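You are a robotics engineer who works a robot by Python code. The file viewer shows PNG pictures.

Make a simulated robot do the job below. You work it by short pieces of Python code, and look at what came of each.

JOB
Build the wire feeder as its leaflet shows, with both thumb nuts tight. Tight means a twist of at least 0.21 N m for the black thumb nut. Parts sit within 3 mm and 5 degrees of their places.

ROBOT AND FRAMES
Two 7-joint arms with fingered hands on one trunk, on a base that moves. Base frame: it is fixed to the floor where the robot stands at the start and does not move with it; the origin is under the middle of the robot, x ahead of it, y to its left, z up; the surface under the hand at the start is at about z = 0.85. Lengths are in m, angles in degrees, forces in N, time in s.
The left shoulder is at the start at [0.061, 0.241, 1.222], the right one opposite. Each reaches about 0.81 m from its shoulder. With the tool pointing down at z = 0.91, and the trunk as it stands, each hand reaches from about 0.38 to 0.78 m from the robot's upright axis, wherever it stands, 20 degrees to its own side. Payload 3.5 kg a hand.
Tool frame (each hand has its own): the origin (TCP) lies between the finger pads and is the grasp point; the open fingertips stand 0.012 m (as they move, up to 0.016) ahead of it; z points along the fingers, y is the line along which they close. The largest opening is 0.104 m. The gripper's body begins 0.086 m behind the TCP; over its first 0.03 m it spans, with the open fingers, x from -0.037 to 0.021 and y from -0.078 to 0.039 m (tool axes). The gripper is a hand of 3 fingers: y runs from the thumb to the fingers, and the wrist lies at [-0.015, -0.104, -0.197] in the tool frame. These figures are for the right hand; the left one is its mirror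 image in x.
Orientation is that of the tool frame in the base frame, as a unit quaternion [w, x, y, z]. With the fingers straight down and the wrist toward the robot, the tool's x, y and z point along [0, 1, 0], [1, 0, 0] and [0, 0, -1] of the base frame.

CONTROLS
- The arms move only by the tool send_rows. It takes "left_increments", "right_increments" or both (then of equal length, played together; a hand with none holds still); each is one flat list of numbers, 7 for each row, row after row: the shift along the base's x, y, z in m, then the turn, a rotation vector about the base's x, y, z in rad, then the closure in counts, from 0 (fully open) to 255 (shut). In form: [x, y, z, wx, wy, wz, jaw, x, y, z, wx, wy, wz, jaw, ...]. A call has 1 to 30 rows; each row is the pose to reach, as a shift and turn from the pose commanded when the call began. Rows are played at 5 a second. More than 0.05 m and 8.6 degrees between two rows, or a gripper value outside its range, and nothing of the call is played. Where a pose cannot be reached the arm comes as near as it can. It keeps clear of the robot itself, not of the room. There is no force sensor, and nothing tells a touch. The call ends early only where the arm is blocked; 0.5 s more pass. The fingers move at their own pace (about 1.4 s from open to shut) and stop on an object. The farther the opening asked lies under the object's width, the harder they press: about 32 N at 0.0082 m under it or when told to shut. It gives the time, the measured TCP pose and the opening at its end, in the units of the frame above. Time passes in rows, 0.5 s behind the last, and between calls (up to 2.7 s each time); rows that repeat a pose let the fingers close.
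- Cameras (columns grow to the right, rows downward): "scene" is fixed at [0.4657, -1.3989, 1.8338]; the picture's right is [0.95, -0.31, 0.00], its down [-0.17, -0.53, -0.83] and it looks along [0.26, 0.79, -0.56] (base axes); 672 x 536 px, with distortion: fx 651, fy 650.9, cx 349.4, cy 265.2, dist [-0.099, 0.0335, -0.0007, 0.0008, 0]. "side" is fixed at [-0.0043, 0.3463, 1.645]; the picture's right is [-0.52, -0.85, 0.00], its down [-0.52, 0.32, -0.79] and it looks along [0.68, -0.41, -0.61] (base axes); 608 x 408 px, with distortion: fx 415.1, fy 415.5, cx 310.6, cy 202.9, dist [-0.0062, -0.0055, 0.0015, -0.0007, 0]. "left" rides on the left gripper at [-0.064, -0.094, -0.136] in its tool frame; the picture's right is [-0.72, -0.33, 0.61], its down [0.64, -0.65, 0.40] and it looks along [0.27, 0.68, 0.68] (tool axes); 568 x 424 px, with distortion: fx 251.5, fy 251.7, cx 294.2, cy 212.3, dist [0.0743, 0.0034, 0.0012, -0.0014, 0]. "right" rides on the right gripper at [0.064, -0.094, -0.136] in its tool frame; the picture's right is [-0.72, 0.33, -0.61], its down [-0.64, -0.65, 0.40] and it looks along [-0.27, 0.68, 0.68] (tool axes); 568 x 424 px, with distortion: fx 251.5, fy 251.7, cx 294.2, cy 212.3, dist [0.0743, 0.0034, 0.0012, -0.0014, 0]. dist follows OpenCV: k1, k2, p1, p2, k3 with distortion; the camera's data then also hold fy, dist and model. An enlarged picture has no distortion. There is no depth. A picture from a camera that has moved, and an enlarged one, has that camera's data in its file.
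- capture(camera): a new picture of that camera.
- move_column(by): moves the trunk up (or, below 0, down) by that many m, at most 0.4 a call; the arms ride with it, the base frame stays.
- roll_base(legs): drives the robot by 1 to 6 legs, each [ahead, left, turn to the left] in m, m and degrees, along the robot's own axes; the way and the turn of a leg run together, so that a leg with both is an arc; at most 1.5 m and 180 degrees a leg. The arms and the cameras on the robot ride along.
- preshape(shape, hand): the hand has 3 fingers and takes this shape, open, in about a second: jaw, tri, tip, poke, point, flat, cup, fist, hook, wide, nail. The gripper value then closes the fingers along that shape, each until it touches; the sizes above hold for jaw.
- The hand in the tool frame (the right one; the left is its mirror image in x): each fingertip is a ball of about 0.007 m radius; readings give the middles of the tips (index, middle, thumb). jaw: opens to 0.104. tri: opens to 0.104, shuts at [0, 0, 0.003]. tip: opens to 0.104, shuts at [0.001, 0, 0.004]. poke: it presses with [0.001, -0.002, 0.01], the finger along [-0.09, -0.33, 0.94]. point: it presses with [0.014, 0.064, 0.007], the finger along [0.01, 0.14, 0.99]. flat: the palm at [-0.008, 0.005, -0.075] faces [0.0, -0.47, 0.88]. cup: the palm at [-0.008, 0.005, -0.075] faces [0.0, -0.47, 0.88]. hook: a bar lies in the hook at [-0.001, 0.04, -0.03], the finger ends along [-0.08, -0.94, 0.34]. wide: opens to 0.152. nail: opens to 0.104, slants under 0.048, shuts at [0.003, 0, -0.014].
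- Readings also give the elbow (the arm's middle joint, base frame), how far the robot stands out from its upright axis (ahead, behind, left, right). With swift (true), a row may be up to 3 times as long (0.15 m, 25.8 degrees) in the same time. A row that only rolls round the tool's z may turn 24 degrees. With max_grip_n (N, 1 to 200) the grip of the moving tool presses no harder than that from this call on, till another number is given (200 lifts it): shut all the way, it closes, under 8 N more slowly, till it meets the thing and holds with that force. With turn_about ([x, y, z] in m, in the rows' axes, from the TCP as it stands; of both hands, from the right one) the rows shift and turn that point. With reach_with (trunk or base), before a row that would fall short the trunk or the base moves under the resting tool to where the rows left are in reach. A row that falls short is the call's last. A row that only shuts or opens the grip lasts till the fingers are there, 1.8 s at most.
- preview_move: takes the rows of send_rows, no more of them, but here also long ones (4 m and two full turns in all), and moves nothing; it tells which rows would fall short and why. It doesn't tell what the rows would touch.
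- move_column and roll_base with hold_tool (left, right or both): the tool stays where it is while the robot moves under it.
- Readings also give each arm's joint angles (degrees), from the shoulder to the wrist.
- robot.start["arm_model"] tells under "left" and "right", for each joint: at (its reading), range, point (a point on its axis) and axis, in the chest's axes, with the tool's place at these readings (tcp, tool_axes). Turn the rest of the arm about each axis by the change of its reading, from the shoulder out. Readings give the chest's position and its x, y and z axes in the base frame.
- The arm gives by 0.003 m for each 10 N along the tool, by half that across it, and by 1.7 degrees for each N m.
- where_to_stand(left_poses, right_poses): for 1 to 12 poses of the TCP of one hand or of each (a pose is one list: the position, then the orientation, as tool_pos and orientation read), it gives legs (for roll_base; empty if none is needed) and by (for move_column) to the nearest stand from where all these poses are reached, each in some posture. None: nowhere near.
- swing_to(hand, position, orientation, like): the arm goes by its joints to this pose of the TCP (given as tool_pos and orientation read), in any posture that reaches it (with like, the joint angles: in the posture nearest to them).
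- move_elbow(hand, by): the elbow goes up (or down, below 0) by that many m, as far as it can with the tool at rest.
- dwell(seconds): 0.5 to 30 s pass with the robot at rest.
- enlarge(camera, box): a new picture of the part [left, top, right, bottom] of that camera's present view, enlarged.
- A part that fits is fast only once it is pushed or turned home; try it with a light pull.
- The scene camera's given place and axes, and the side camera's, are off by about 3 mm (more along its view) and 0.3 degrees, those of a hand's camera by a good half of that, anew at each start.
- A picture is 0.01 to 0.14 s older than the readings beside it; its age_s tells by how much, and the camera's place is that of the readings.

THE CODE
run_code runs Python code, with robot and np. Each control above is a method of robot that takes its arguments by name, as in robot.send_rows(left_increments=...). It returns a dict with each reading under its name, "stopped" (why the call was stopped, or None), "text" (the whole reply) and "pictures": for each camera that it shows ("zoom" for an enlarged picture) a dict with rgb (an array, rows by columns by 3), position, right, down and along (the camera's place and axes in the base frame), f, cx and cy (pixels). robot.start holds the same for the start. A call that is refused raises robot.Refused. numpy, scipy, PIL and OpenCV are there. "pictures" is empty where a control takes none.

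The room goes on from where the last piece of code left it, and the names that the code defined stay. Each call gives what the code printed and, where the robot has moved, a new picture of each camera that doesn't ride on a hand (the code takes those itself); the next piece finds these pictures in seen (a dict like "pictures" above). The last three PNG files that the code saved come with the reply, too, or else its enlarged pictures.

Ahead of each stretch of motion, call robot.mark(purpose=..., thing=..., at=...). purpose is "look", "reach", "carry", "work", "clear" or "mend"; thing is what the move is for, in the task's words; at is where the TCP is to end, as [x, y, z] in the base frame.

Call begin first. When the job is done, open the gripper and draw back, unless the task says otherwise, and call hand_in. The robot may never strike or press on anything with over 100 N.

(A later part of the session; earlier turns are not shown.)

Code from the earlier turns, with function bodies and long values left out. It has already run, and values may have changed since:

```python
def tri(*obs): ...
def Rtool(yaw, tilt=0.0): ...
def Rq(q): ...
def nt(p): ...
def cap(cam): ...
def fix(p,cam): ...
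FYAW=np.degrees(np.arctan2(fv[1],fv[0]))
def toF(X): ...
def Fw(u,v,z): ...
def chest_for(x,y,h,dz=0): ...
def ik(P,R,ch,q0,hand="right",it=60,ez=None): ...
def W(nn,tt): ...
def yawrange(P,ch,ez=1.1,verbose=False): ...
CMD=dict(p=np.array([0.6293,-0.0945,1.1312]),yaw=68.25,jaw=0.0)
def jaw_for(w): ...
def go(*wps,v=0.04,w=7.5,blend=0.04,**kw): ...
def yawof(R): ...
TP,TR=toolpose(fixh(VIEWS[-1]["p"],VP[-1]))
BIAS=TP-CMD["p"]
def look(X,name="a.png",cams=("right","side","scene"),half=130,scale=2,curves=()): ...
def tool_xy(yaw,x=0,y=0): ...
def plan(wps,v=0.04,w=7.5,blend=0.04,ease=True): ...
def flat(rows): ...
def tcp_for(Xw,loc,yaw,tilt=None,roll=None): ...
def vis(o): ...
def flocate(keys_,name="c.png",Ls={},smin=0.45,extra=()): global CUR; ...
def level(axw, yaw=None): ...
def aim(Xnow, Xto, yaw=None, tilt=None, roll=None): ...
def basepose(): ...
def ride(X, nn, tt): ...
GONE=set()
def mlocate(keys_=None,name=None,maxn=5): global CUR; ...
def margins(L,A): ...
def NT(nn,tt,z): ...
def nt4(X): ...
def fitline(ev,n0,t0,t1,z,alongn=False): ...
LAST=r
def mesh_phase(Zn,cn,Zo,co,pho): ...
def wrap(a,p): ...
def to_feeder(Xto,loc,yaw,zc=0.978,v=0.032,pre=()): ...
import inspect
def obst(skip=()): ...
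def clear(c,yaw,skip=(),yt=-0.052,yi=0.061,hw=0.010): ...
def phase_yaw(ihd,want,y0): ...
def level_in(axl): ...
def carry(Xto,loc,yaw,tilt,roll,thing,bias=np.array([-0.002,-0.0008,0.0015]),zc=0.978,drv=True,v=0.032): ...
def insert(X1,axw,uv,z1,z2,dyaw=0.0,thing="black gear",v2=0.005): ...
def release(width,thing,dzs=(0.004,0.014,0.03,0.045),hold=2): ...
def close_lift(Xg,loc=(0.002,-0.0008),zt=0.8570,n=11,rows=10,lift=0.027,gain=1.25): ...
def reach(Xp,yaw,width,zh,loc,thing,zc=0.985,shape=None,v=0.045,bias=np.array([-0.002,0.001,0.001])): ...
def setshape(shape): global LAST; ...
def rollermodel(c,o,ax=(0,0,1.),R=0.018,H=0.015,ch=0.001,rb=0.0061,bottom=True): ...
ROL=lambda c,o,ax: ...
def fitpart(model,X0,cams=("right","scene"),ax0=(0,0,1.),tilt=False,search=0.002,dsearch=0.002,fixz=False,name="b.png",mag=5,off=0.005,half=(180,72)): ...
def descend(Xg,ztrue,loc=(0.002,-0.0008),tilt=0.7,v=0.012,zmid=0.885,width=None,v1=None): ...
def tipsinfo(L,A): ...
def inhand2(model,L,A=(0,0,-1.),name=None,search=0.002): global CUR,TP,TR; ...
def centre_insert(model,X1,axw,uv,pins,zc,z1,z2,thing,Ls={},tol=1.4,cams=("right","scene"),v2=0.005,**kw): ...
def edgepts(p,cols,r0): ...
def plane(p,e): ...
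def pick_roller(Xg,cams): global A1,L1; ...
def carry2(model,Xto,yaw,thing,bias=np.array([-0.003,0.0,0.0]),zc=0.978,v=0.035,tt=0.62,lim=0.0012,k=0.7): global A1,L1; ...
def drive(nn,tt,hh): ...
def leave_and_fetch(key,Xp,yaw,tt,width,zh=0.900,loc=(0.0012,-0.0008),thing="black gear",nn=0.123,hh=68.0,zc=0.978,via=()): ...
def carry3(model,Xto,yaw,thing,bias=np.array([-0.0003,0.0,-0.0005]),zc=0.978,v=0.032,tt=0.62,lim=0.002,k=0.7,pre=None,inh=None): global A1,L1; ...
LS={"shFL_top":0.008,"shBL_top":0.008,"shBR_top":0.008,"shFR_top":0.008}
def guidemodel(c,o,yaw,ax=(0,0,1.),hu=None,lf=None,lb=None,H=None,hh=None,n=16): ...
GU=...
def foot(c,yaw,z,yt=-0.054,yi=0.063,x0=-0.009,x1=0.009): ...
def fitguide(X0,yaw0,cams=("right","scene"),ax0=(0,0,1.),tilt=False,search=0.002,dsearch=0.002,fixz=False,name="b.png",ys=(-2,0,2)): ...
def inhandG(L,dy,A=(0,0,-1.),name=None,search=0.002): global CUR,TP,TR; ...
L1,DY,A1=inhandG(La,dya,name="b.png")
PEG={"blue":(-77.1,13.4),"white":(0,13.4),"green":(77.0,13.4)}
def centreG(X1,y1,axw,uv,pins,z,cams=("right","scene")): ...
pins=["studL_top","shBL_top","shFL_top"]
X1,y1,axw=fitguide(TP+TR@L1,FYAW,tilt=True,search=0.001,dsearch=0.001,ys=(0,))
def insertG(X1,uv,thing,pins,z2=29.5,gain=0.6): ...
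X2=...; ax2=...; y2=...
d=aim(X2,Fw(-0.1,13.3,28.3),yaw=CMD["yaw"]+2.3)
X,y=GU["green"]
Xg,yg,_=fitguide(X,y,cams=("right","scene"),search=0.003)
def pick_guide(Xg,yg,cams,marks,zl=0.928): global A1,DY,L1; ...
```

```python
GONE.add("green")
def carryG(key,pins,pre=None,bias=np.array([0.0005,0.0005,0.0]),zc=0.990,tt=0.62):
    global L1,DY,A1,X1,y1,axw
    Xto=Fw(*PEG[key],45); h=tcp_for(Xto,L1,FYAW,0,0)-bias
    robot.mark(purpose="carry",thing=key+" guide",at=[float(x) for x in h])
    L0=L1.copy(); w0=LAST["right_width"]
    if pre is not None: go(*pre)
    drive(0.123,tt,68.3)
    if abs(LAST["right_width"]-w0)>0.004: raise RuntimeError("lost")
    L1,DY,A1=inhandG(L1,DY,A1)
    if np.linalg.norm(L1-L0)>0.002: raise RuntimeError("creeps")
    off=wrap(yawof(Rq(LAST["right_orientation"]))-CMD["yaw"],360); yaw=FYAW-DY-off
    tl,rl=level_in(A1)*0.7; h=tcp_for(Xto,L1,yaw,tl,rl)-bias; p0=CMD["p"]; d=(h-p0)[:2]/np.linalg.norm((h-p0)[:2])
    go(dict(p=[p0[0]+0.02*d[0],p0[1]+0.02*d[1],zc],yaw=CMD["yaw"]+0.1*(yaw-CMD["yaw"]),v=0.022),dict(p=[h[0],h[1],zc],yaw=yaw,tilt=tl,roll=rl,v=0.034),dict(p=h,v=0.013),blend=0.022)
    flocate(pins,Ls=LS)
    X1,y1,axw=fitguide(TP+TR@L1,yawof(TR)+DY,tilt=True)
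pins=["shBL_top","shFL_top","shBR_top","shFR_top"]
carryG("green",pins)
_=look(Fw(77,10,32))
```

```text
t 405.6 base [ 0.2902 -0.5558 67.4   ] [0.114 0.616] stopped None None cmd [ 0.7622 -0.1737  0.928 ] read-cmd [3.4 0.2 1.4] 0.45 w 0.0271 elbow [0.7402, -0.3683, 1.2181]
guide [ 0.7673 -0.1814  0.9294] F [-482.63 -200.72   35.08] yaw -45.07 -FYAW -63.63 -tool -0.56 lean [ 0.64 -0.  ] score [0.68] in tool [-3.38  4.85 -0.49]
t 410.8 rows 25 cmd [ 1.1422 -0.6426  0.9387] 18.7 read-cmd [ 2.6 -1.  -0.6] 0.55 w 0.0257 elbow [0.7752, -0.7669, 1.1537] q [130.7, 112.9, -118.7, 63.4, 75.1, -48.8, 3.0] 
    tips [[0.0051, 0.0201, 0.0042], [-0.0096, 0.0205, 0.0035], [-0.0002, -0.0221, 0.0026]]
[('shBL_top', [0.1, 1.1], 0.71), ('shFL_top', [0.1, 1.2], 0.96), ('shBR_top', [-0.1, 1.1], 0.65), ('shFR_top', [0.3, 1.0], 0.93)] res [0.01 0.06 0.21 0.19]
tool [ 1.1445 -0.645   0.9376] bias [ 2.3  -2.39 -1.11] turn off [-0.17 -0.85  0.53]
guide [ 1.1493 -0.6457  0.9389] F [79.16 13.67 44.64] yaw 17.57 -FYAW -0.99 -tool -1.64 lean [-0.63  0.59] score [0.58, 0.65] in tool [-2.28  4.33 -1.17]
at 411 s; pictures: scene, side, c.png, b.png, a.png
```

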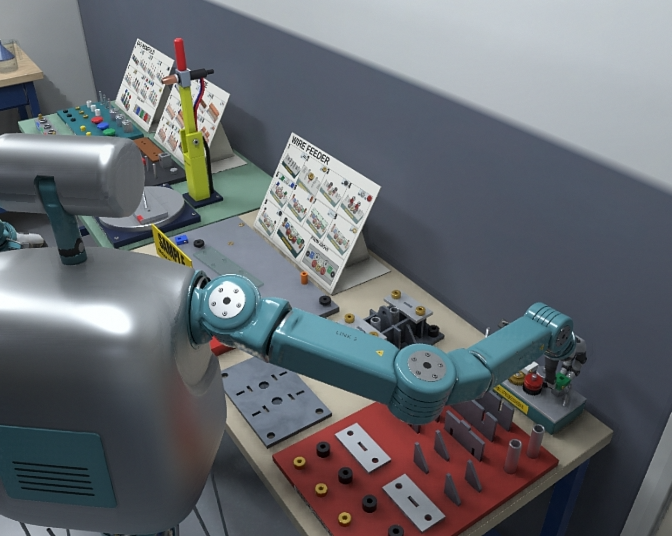

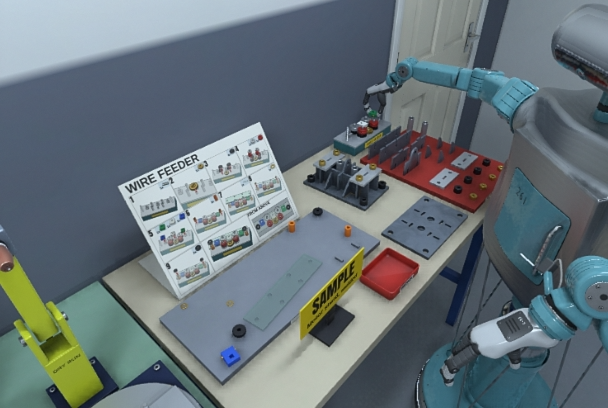

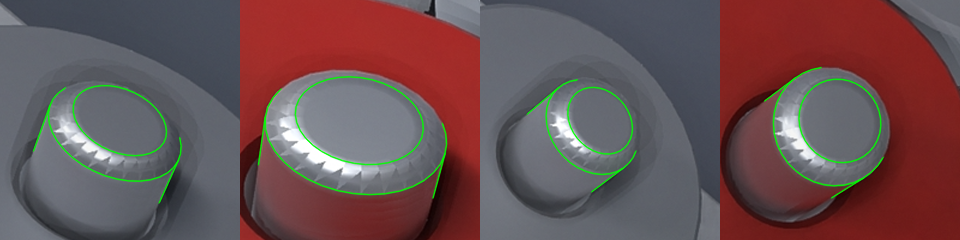

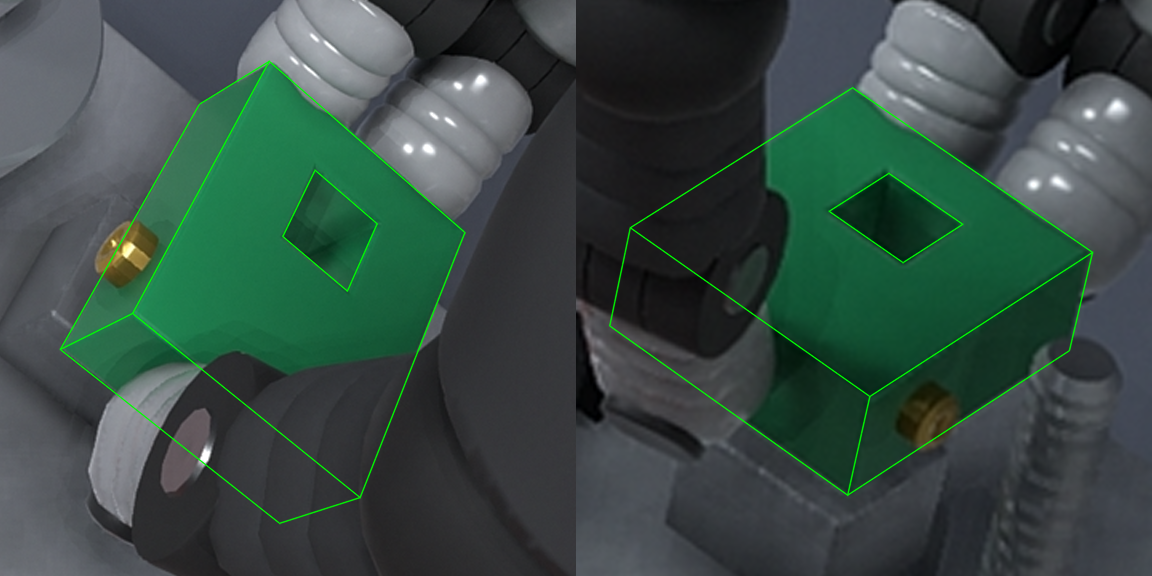

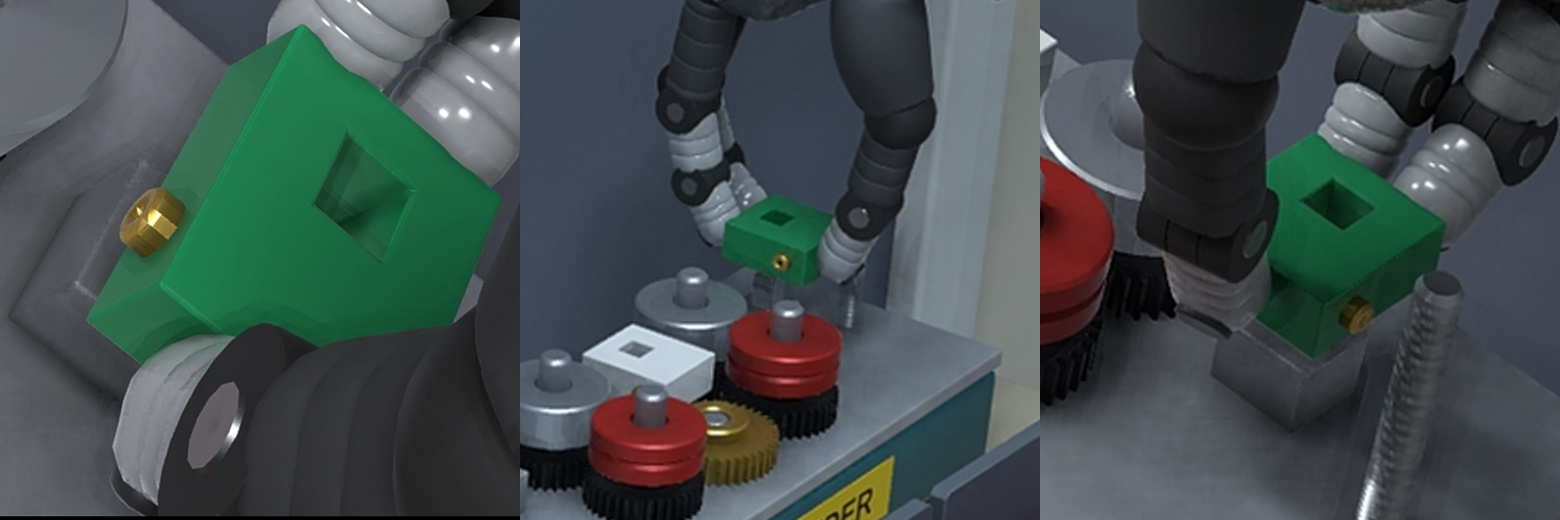

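```python
def placeG(key,pins):
    global X1,y1,axw,X2,y2,ax2
    uv=np.array(PEG[key]); L=TR.T@(X1-TP)
    for i in range(2):
        err=toF(X1)[:2]-uv
        if np.abs(err).max()<0.85 and toF(X1)[2]<43: break
        tl,rl=level(axw) if i==0 else (CMD["tilt"],CMD["roll"])
        go(aim(X1,Fw(*(uv+0.1*err),40.8),yaw=CMD["yaw"]+FYAW-y1,tilt=tl,roll=rl),v=0.003)
        flocate(pins,Ls=LS,name=None)
        X1,y1,axw=fitguide(TP+TR@L,FYAW,tilt=True,search=0.0015,dsearch=0.001,ys=(-1.5,0,1.5))
    err=toF(X1)[:2]-uv
    if np.abs(err).max()<0.9: X2,y2,ax2=insertG(X1,uv,key+" guide",pins,z2=29.0)
    else: print("not inserted",err)
placeG("green",pins)
```

```text
t 411.7 rows 2 cmd [ 1.1414 -0.6409  0.935 ] 19.7 read-cmd [ 1.6 -1.1 -0.6] 0.29 w 0.0253 elbow [0.7791, -0.767, 1.1524] q [131.4, 112.4, -119.8, 62.4, 76.8, -48.8, 1.4] 
    tips [[0.0051, 0.0201, 0.0042], [-0.0096, 0.0205, 0.0035], [-0.0014, -0.0224, 0.0031]]
[('shBL_top', [0.0, -0.1], 0.72), ('shFL_top', [-0.0, -0.0], 0.94), ('shBR_top', [-0.2, -0.2], 0.64), ('shFR_top', [0.2, -0.4], 0.94)] res [0.01 0.08 0.2  0.23]
tool [ 1.1436 -0.6423  0.9346] bias [ 2.22 -1.39 -0.35] turn off [-0.47 -0.8   0.32]
guide [ 1.1485 -0.6433  0.9357] F [76.58 13.7  41.36] yaw 19.98 -FYAW 1.42 -tool -0.01 lean [-0.58  0.02] score [0.55, 0.65] in tool [-2.59  4.36 -0.97]
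t 413.4 rows 7 cmd [ 1.1413 -0.6412  0.9226] 19.7 read-cmd [ 0.9 -1.3 -1. ] 0.13 w 0.0248 elbow [0.7766, -0.7693, 1.153] q [132.0, 112.6, -122.6, 61.9, 77.6, -46.5, 1.4] 
    tips [[0.0051, 0.0201, 0.0042], [-0.0098, 0.0213, 0.0035], [-0.0014, -0.0224, 0.0031]]
[('shBL_top', [-0.4, 1.8], 0.69), ('shFL_top', [-0.3, 1.9], 0.97), ('shBR_top', [-0.6, 2.1], 0.67), ('shFR_top', [-0.0, 1.9], 0.93)] res [0.04 0.05 0.19 0.24]
tool [ 1.1424 -0.6427  0.9214] bias [ 1.15 -1.54 -1.16] turn off [-0.51 -0.82  0.31]
guide [ 1.1477 -0.6437  0.9223] F [76.77 12.8  28.03] yaw 19.87 -FYAW 1.3 -tool -0.11 lean [-0.26  0.47] score [0.62, 0.64] in tool [-2.75  4.69 -0.81]
at 413 s; pictures: scene, side, b.png, a.png
```

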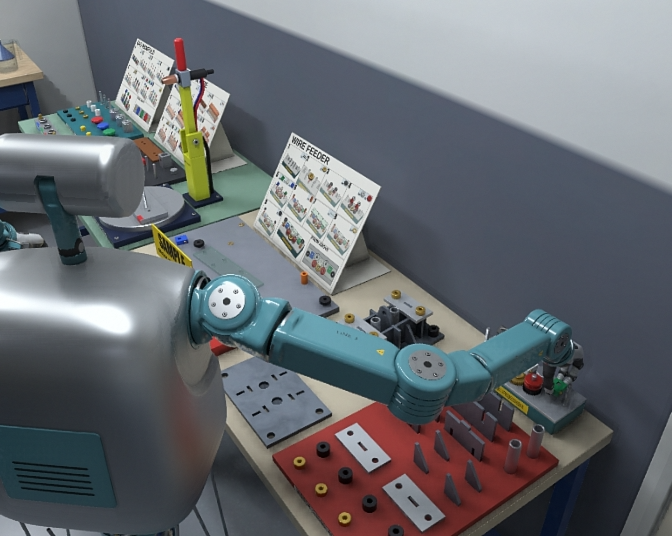

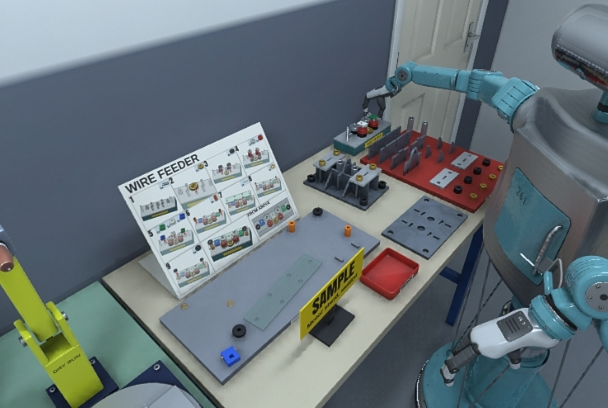

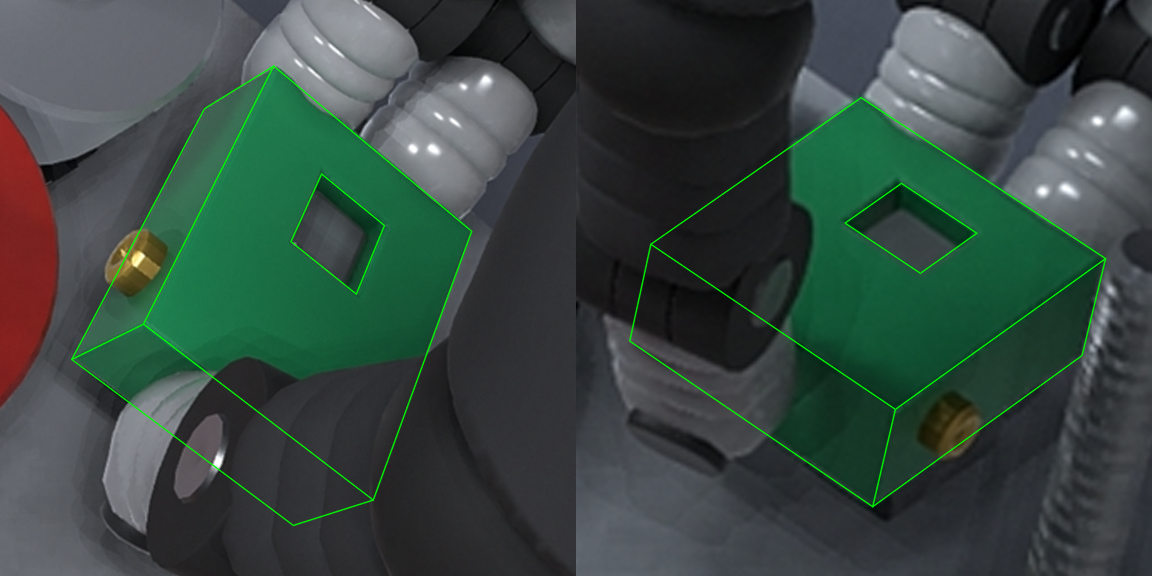

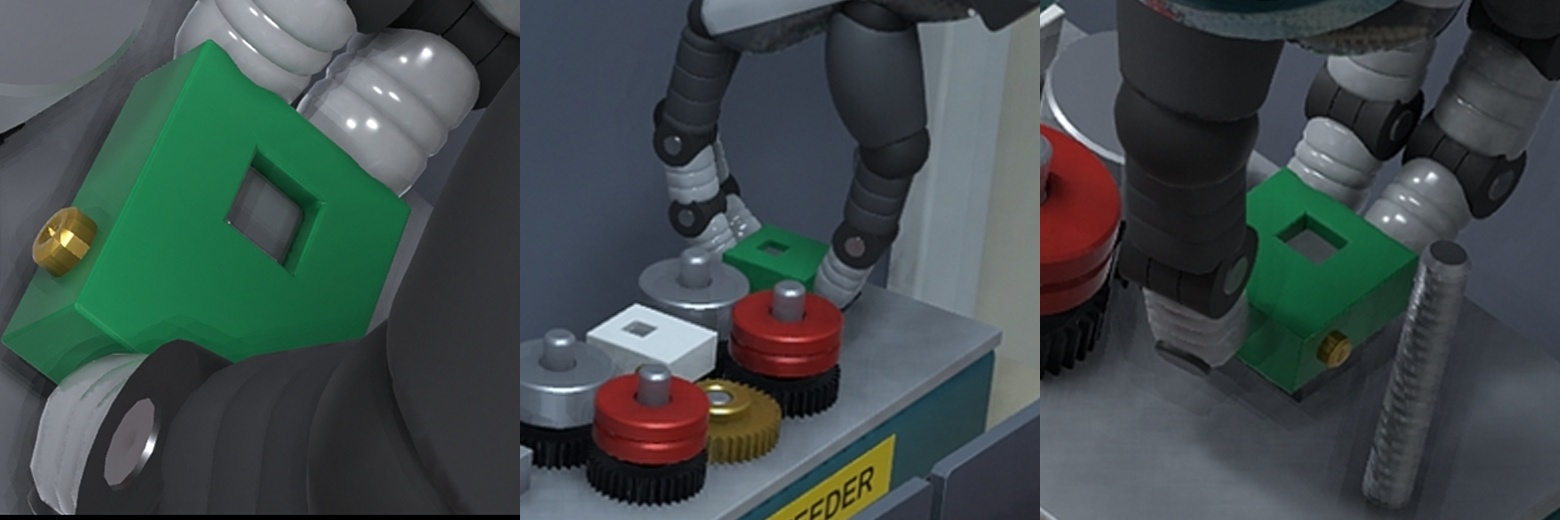

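```python
release(0.040,"green guide")
flocate(pins,Ls=LS,name=None)
X3,y3,ax3=fitguide(Fw(*PEG["green"],28),FYAW,tilt=True,search=0.001,dsearch=0.002)
CMD["p"]=TP.copy()
X,y=GU["blue"]
for tt in (0.16,0.2,0.24):
    h=np.r_[X[:2],0]-tool_xy(y,-0.0022,0.0045); h[2]=0.99; r0=ride(h,0.121,tt)
    rows=plan([dict(p=[CMD["p"][0],CMD["p"][1],0.99],v=0.025),dict(p=r0,yaw=y,v=0.045),dict(p=r0-[0,0,0.113],v=0.045)],blend=0.025)
    print(tt,len(rows),robot.preview_move(right_increments=flat(rows[-30:]))["text"].replace("\n"," | "))
    ch=chest_for(*W(0.121,tt),68); q=np.array(LAST["right_joint angles"],float)
    for yy in np.linspace(20,187,12): q,e,ps_=ik(np.r_[X[:2],0.878],Rtool(yy),ch,q,ez=1.19)
    print(q.round(),e,ps_[3].round(2))
```

```text
t 416.1 rows 6 cmd [ 1.1413 -0.6412  0.9676] 19.7 read-cmd [ 0.6 -0.3 -1.2] 0.71 w 0.0379 elbow [0.7811, -0.769, 1.1607] q [127.9, 112.4, -111.8, 64.6, 75.8, -53.7, 1.5] 
    tips [[0.0062, 0.0271, 0.0042], [-0.0115, 0.0274, 0.004], [-0.0014, -0.0287, 0.0043]]
[('shBL_top', [0.8, 1.0], 0.73), ('shFL_top', [0.8, 1.1], 0.95), ('shBR_top', [0.6, 0.9], 0.67), ('shFR_top', [1.0, 0.8], 0.96)] res [0.03 0.08 0.21 0.16]
tool [ 1.1421 -0.6425  0.9663] bias [ 0.85 -1.32 -1.29] turn off [-0.38 -0.85  0.69]
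guide [ 1.1477 -0.6437  0.922 ] F [76.72 12.74 27.71] yaw 19.29 -FYAW 0.73 -tool -1.06 lean [-0.39  0.31] score [0.78, 0.88] in tool [-3.12  3.99 44.38]
0.16 27 every row is in reach | right fingertips at the last pose, as now bent (base frame): [[0.595, -0.217, 0.874], [0.593, -0.201, 0.874], [0.65, -0.203, 0.873]]
[  91.   40. -111.   83.  130.  -62.  -93.] 2.3868190257994106e-08 [0.66 0.01 1.19]
0.2 27 every row is in reach | right fingertips at the last pose, as now bent (base frame): [[0.584, -0.179, 0.874], [0.581, -0.162, 0.874], [0.638, -0.165, 0.873]]
[  92.   32. -112.   73.  135.  -63.  -96.] 2.630686099272376e-08 [0.65 0.01 1.19]
0.24 27 every row is in reach | right fingertips at the last pose, as now bent (base frame): [[0.572, -0.141, 0.874], [0.57, -0.124, 0.874], [0.626, -0.127, 0.873]]
[  93.   22. -116.   60.  143.  -66. -101.] 4.249893302217614e-08 [0.62 0.01 1.19]
at 416 s; pictures: scene, side, b.png
```

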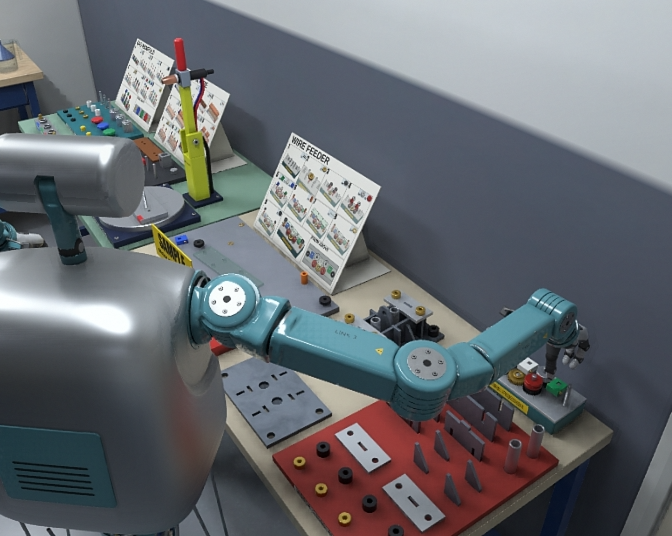

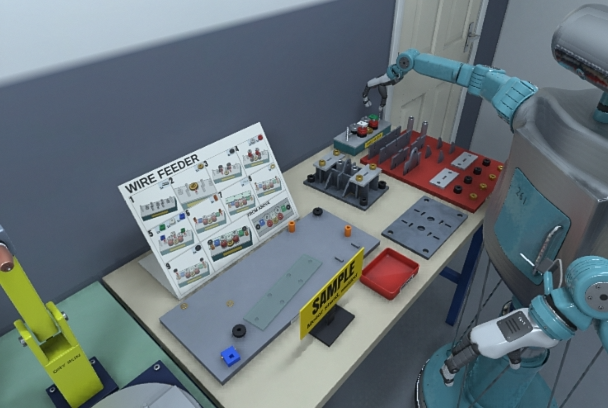

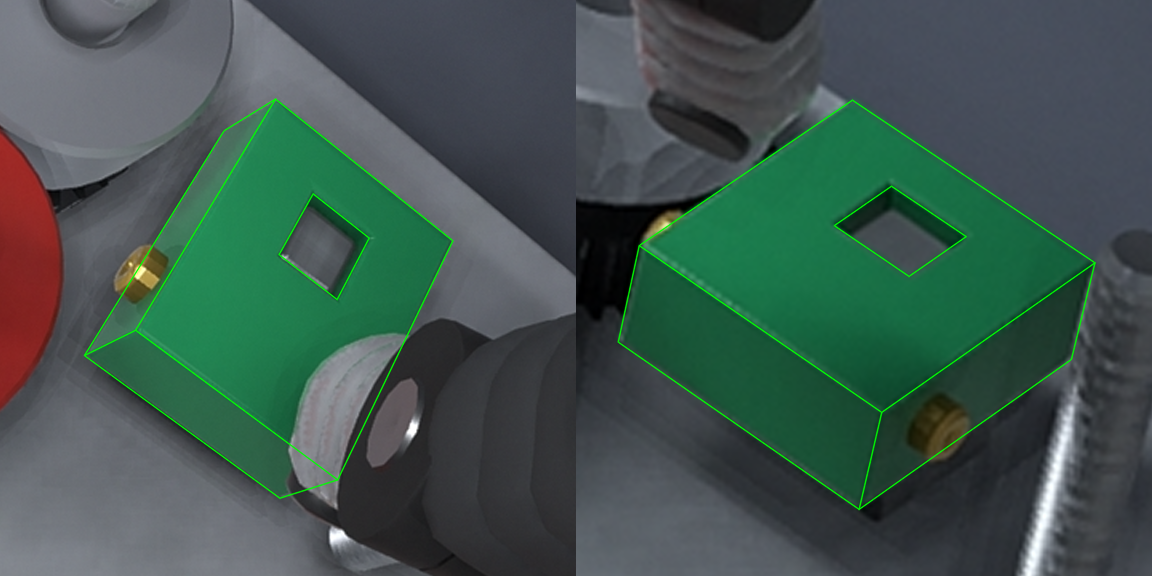

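```python
ps=fix(cap("scene"),"scene"); pd=fix(cap("side"),"side")
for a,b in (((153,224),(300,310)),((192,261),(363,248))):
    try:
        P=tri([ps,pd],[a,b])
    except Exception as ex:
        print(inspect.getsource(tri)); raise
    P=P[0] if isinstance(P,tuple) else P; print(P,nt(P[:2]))
```

```text
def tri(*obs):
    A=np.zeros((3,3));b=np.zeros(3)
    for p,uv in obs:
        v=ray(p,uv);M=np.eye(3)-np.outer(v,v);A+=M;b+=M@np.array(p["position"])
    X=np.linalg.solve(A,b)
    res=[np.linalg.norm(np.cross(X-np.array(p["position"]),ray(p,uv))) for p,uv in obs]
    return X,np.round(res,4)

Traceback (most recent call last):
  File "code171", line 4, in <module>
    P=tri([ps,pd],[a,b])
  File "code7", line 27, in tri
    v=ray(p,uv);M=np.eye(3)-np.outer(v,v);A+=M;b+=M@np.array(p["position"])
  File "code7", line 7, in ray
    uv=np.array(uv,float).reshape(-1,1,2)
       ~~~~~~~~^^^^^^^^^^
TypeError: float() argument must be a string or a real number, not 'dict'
at 416 s; pictures: none, as the robot has not moved
```

```python
for a,b in (((153,224),(300,310)),((192,261),(363,248))):
    P,res=tri((ps,a),(pd,b)); print(P,nt(P[:2]),res)
```

```text
[0.4279 0.1031 1.009 ] [0.439 0.027] [0.0004 0.0004]
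[ 0.5026 -0.1006  1.008 ] [0.451 0.244] [0.0011 0.0011]
at 416 s; pictures: none, as the robot has not moved
```

```python
PEG["blue"]=(-77.1,13.25)
X,y=GU["blue"]
h=np.r_[X[:2],0]-tool_xy(y,-0.0022,0.0045); h[2]=0.99
robot.mark(purpose="reach",thing="blue guide",at=[float(h[0]),float(h[1]),0.912])
r0=ride(h+np.r_[W(0.04,0),0],0.121,0.18); p0=CMD["p"]
go(dict(p=[p0[0],p0[1],0.99],v=0.025),dict(p=r0,yaw=y,jaw=jaw_for(0.044),tilt=0.0,roll=0.0,v=0.045),blend=0.025)
drive(0.121,0.18,68.0)
off=wrap(yawof(Rq(LAST["right_orientation"]))-CMD["yaw"],360)
go(dict(p=[h[0],h[1],0.912],yaw=y-off,v=0.03))
mlocate(["nut2","wash1","wash2"])
Xg,yg,_=fitguide(X,y,cams=("right","side"),search=0.003)
```

```text
t 422.1 rows 25 cmd [ 0.6535 -0.1777  0.99  ] 187.0 read-cmd [ 2.  -0.  -0.2] 0.66 w 0.0408 elbow [0.7876, -0.4205, 1.2471] q [106.0, 37.6, -112.5, 74.9, 140.7, -76.2, -95.8] 
    tips [[0.0061, 0.029, 0.0044], [-0.0106, 0.0287, 0.0039], [0.0004, -0.0283, 0.0034]]
t 425.1 base [ 0.1711 -0.1333 67.2   ] [0.124 0.178] stopped None None cmd [0.5356 0.244  0.99  ] read-cmd [-0.8  4.5  0.3] -359.14 w 0.0408 elbow [0.6684, 0.0009, 1.2493]
t 426.4 rows 5 cmd [0.4934 0.2302 0.912 ] 186.2 read-cmd [-0.8  0.8 -0.9] 0.95 w 0.0408 elbow [0.6667, 0.0096, 1.214] q [98.2, 37.2, -114.3, 82.8, 136.0, -63.0, -93.8] 
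    tips [[0.0061, 0.029, 0.0044], [-0.0106, 0.0287, 0.0039], [0.0004, -0.0283, 0.0034]]
[('nut2', [-1.0, -0.5], 0.96)] res [0.03]
tool [0.4924 0.2309 0.9112] bias [-1.03  0.67 -0.79] turn off [0.29 0.81 1.02]
guide [0.4887 0.2317 0.8792] F [-962.91 -333.3   -15.15] yaw 186.94 -FYAW 168.37 -tool -0.28 lean [0. 0.] score [0.84, 0.43] in tool [-1.06  3.15 32.11]
at 426 s; pictures: scene, side, b.png
```

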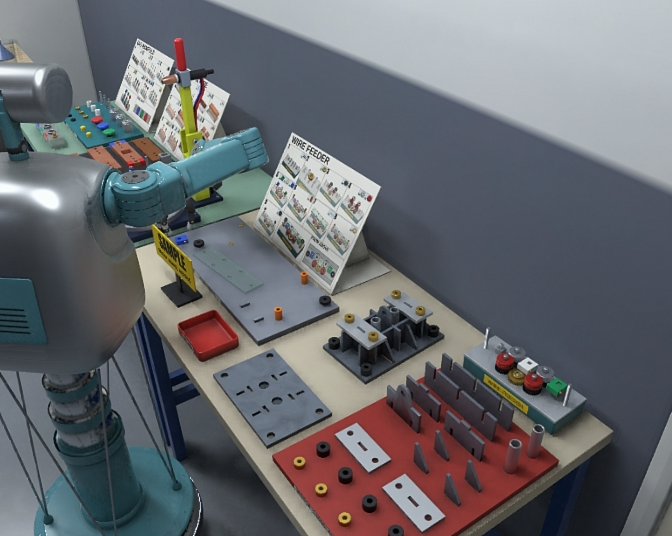

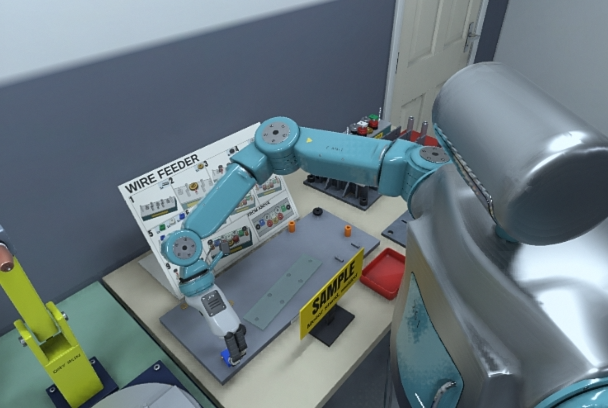

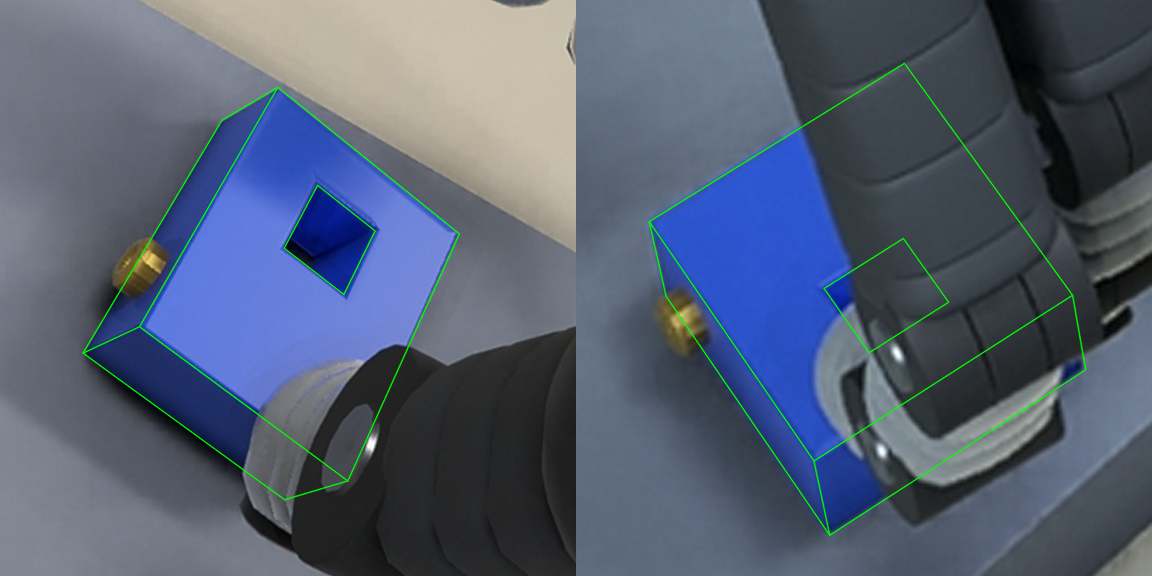

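```python
pick_guide(Xg,yg,("right","scene"),["nut2"])
```

```text
t 428.4 rows 6 cmd [0.4944 0.2294 0.8816] 186.6 read-cmd [ 1.6  0.9 -0.3] 0.77 w 0.0408 elbow [0.664, 0.0115, 1.1999] q [95.7, 36.0, -115.8, 80.4, 136.5, -61.1, -96.9] 
    tips [[0.0061, 0.029, 0.0044], [-0.0106, 0.0287, 0.0039], [0.0004, -0.0283, 0.0034]]
[('nut2', [0.4, -1.7], 0.9)] res [0.04]
tool [0.4943 0.2304 0.8828] bias [-0.09  0.98  1.25] turn off [0.31 0.79 0.84]
guide [0.4887 0.2314 0.8798] F [-962.64 -333.34  -14.45] yaw 187.16 -FYAW 168.6 -tool -0.28 lean [0. 0.] score [0.85, 1.0] in tool [-1.75  5.4   3.07]
dp [-0.8715 -0.2739 -4.6739]
t 431.7 rows 11 cmd [0.4936 0.2291 0.8769] 186.6 read-cmd [1.8 0.5 0.7] 0.85 w 0.026 elbow [0.6598, 0.0107, 1.1955] q [95.2, 35.7, -115.7, 80.1, 135.9, -60.9, -97.0] 
    tips [[0.0056, 0.0169, 0.0042], [-0.0112, 0.0183, 0.0031], [0.0007, -0.0254, 0.0031]]
guide [0.4914 0.2314 0.8778] F [-961.75 -330.79  -16.51] yaw -169.7 -FYAW -188.26 -tool 2.68 lean [0.03 0.46] score [0.74] in tool [-2.61  2.51 -0.24]
   tips under top mm [4.5 3.1 3.6] radial [16.6 18.  28.1]
t 434.1 rows 7 cmd [0.4936 0.2291 0.928 ] 186.6 read-cmd [-0.5 -1.5 -1.1] 0.94 w 0.026 elbow [0.6718, 0.0044, 1.2212] q [100.7, 38.0, -114.7, 84.6, 136.7, -63.9, -92.9] 
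    tips [[0.0056, 0.0169, 0.0042], [-0.0108, 0.018, 0.0038], [0.0011, -0.0242, 0.0034]]
guide [0.4901 0.2292 0.9273] F [-960.07 -332.8    33.04] yaw -171.2 -FYAW -189.76 -tool 1.18 lean [-0.06 -0.69] score [0.88] in tool [-2.26  2.45 -0.9 ]
   tips under top mm [4.8 4.5 4.7] radial [16.5 17.8 26.8]
at 434 s; pictures: scene, side, a.png, b.png
```

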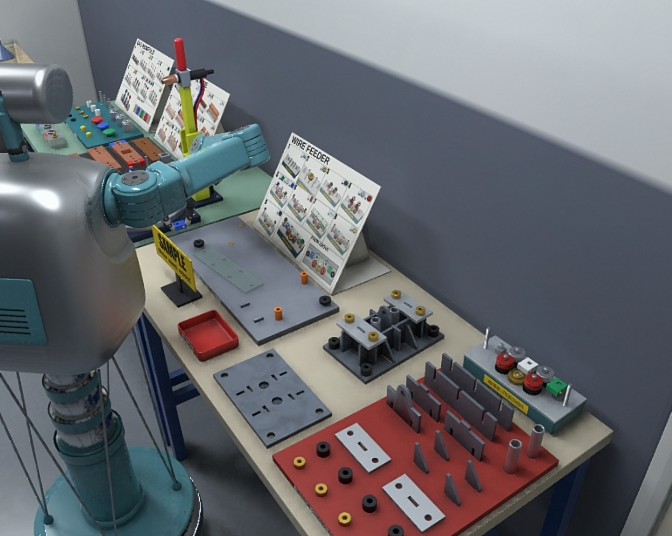

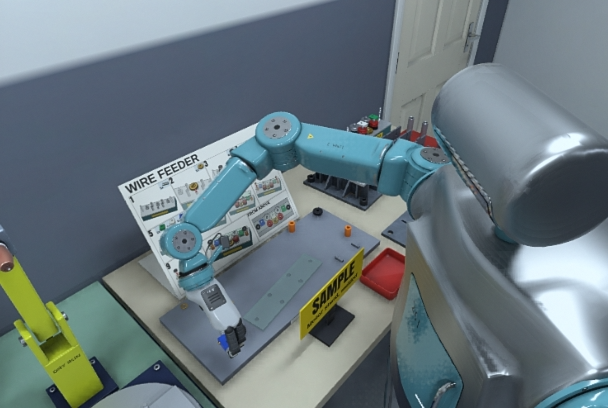

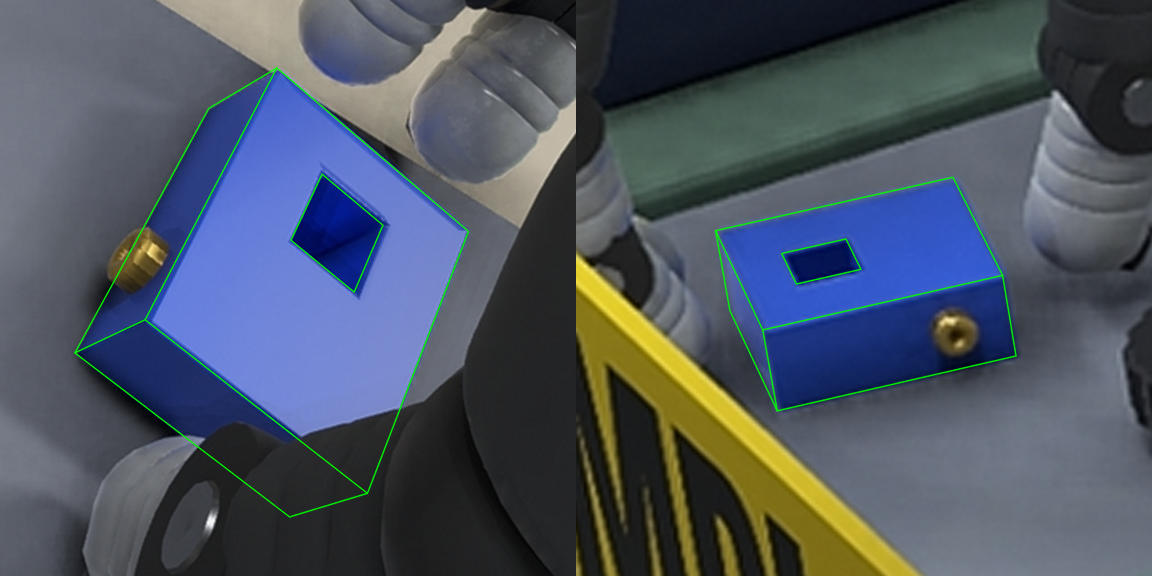

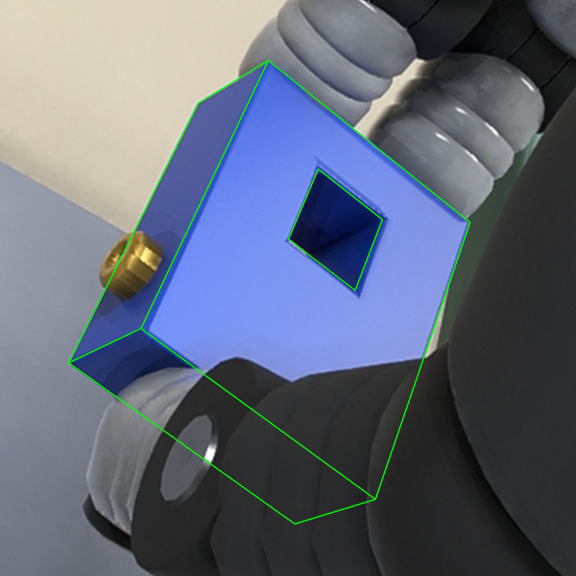

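```python
GONE.add("blue")
pins=["studL_top"]
carryG("blue",pins,pre=[dict(p=CMD["p"]+np.r_[W(0.085,0.0),0],yaw=140,v=0.02)],bias=np.array([0.001,0.0,-0.0005]))
_=look(Fw(-77,10,32))
```

```text
t 436.1 rows 8 cmd [0.5748 0.254  0.928 ] 140.0 read-cmd [-0.2 -1.4  1.1] 0.93 w 0.026 elbow [0.7014, -0.0634, 1.237] q [106.3, 51.1, -121.6, 91.1, 130.9, -39.4, -58.8] 
    tips [[0.0056, 0.0169, 0.0042], [-0.0108, 0.018, 0.0038], [0.0011, -0.0242, 0.0034]]
t 438.9 base [ 0.3006 -0.554  69.1   ] [0.125 0.618] stopped None None cmd [ 0.6915 -0.1538  0.928 ] read-cmd [  0.7 -10.1   0.4] 0.41 w 0.026 elbow [0.8274, -0.471, 1.2361]
guide [ 0.6913 -0.16    0.928 ] F [-527.09 -265.89   33.71] yaw 143.59 -FYAW 125.02 -tool 1.21 lean [-0.14 -0.01] score [0.78] in tool [-2.52  2.7  -0.43]
t 444.7 rows 23 cmd [ 1.0949 -0.4961  0.9393] 16.9 read-cmd [ 0.9  1.7 -0.3] 0.56 w 0.0254 elbow [0.8083, -0.7429, 1.1791] q [119.4, 106.4, -120.5, 88.2, 56.4, -51.7, 46.5] 
    tips [[0.0056, 0.0169, 0.0042], [-0.0106, 0.0183, 0.0034], [0.0013, -0.0256, 0.0032]]
[('studL_top', [-0.6, 2.0], 0.63)] res [0.04]
tool [ 1.0951 -0.4954  0.9388] bias [ 0.21  0.68 -0.5 ] turn off [-0.09 -1.05  0.47]
guide [ 1.0973 -0.4967  0.9404] F [-78.63  11.8   46.08] yaw 18.35 -FYAW -0.21 -tool 0.94 lean [-1.58  1.38] score [0.58, 0.71] in tool [-1.93  1.78 -1.48]
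at 445 s; pictures: scene, side, c.png, b.png, a.png
```

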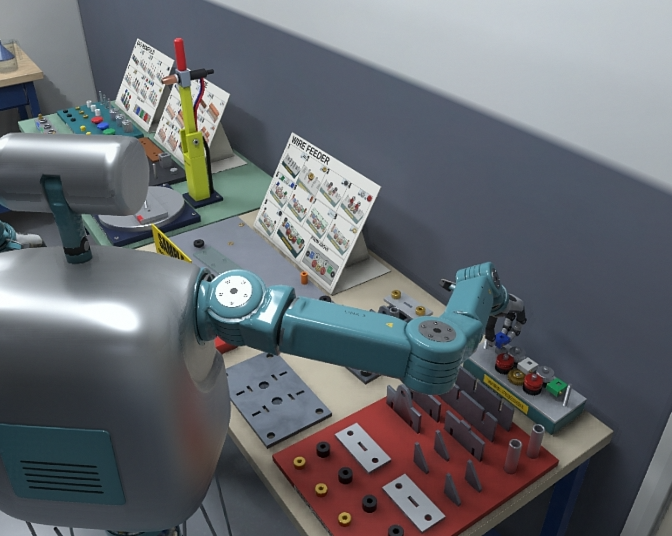

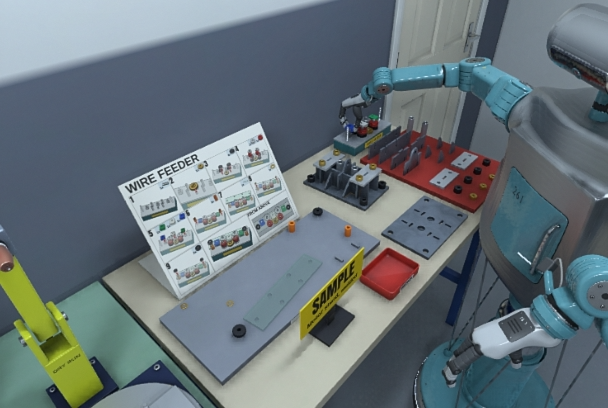

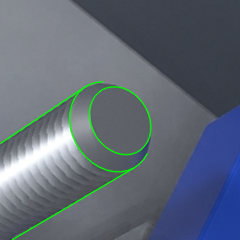

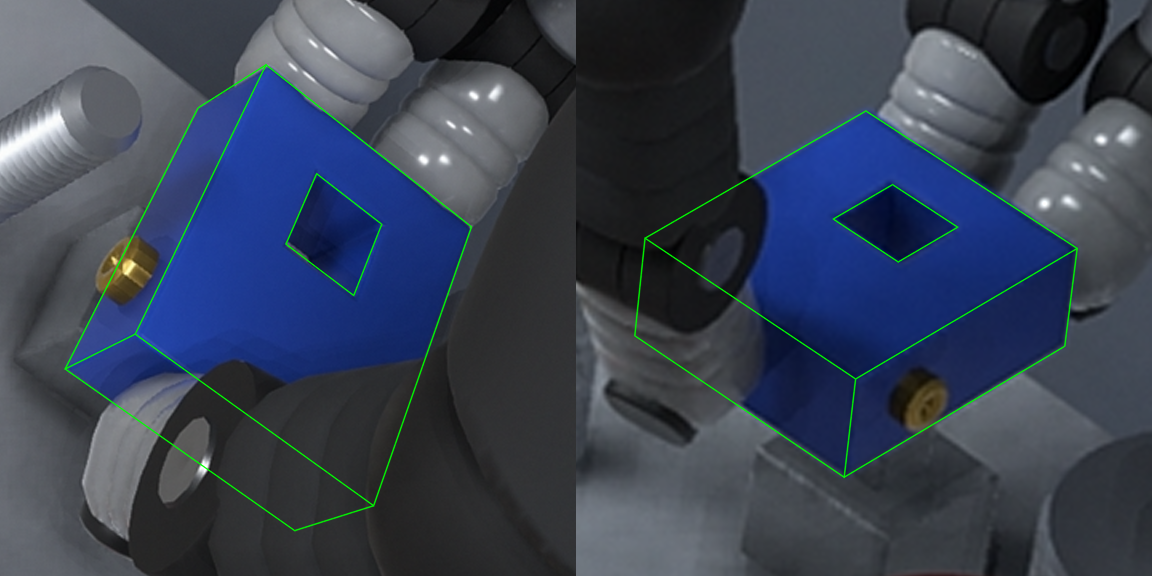

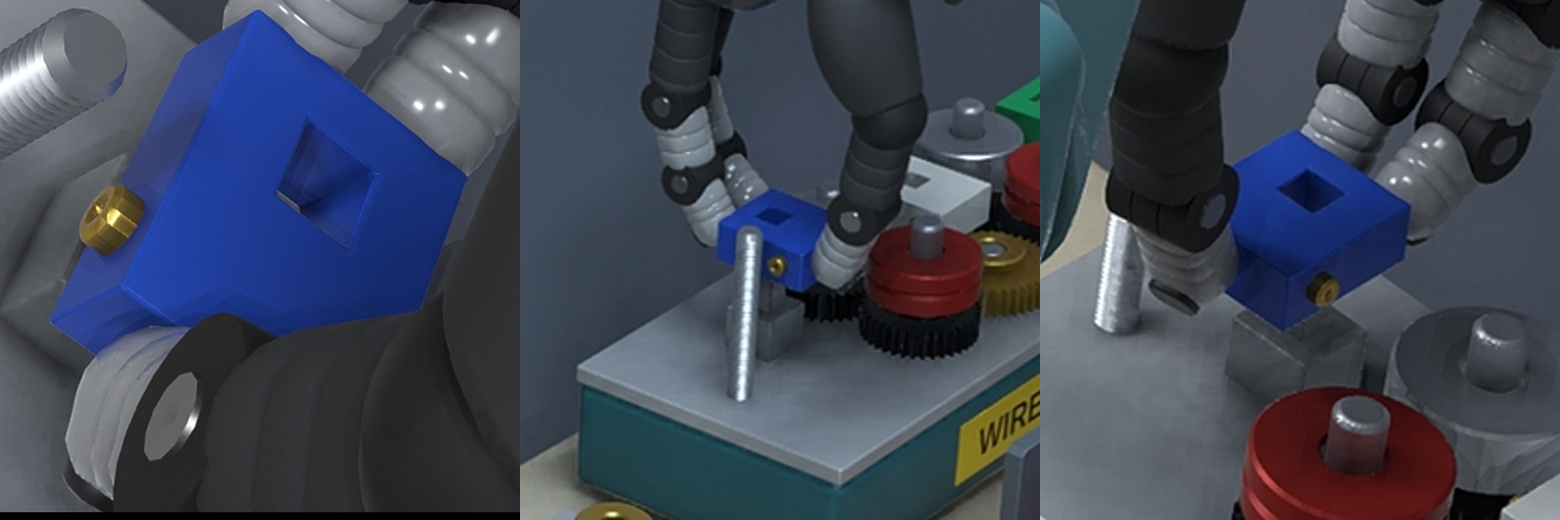

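```python
placeG("blue",pins)
```

```text
t 445.5 rows 2 cmd [ 1.0965 -0.497   0.9342] 17.2 read-cmd [0.8 0.9 1.1] 0.34 w 0.0254 elbow [0.8069, -0.7408, 1.1792] q [119.5, 106.3, -121.0, 85.9, 60.2, -49.8, 44.1] 
    tips [[0.0056, 0.0169, 0.0042], [-0.0106, 0.0183, 0.0034], [0.0013, -0.0256, 0.0032]]
[('studL_top', [-1.2, -0.1], 0.61)] res [0.03]
tool [ 1.0979 -0.4974  0.9338] bias [ 1.42 -0.4  -0.39] turn off [ 0.07 -1.05  0.33]
guide [ 1.0998 -0.4986  0.9357] F [-76.01  13.55  41.36] yaw 18.37 -FYAW -0.2 -tool 0.88 lean [ 0.12 -0.06] score [0.54, 0.71] in tool [-1.75  1.43 -1.93]
t 446.2 rows 1 cmd [ 1.0959 -0.4961  0.9336] 17.3 read-cmd [ 2.5 -0.1  0.3] 0.46 w 0.0252 elbow [0.8069, -0.7408, 1.1792] q [119.4, 106.3, -121.0, 85.8, 60.4, -49.5, 43.6] 
    tips [[0.0056, 0.0169, 0.0042], [-0.0106, 0.0183, 0.0034], [-0.0007, -0.0251, 0.0026]]
[('studL_top', [-0.1, 0.3], 0.64)] res [0.01]
tool [ 1.0971 -0.4967  0.9338] bias [ 1.12 -0.56  0.25] turn off [ 0.06 -1.04  0.52]
guide [ 1.0995 -0.4982  0.9351] F [-76.55  13.39  40.77] yaw 19.31 -FYAW 0.75 -tool 1.45 lean [ 0.5  -0.91] score [0.55, 0.68] in tool [-2.16  1.86 -1.27]
t 448.0 rows 7 cmd [ 1.0958 -0.4958  0.9218] 17.3 read-cmd [1.4 0.1 1.3] 0.46 w 0.0251 elbow [0.8056, -0.7418, 1.1747] q [121.9, 106.1, -125.2, 85.0, 59.5, -47.8, 44.4] 
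    tips [[0.0056, 0.0169, 0.0042], [-0.0109, 0.0174, 0.0041], [-0.0007, -0.0251, 0.0026]]
[('studL_top', [1.2, 0.9], 0.58)] res [0.03]
tool [ 1.0974 -0.4964  0.9222] bias [ 1.6  -0.62  0.35] turn off [ 0.02 -1.09  0.61]
guide [ 1.0992 -0.498   0.9238] F [-76.87  13.15  29.47] yaw 19.53 -FYAW 0.96 -tool 1.57 lean [ 0.08 -2.06] score [0.59, 0.65] in tool [-1.96  1.27 -1.63]
at 448 s; pictures: scene, side, b.png, a.png
```

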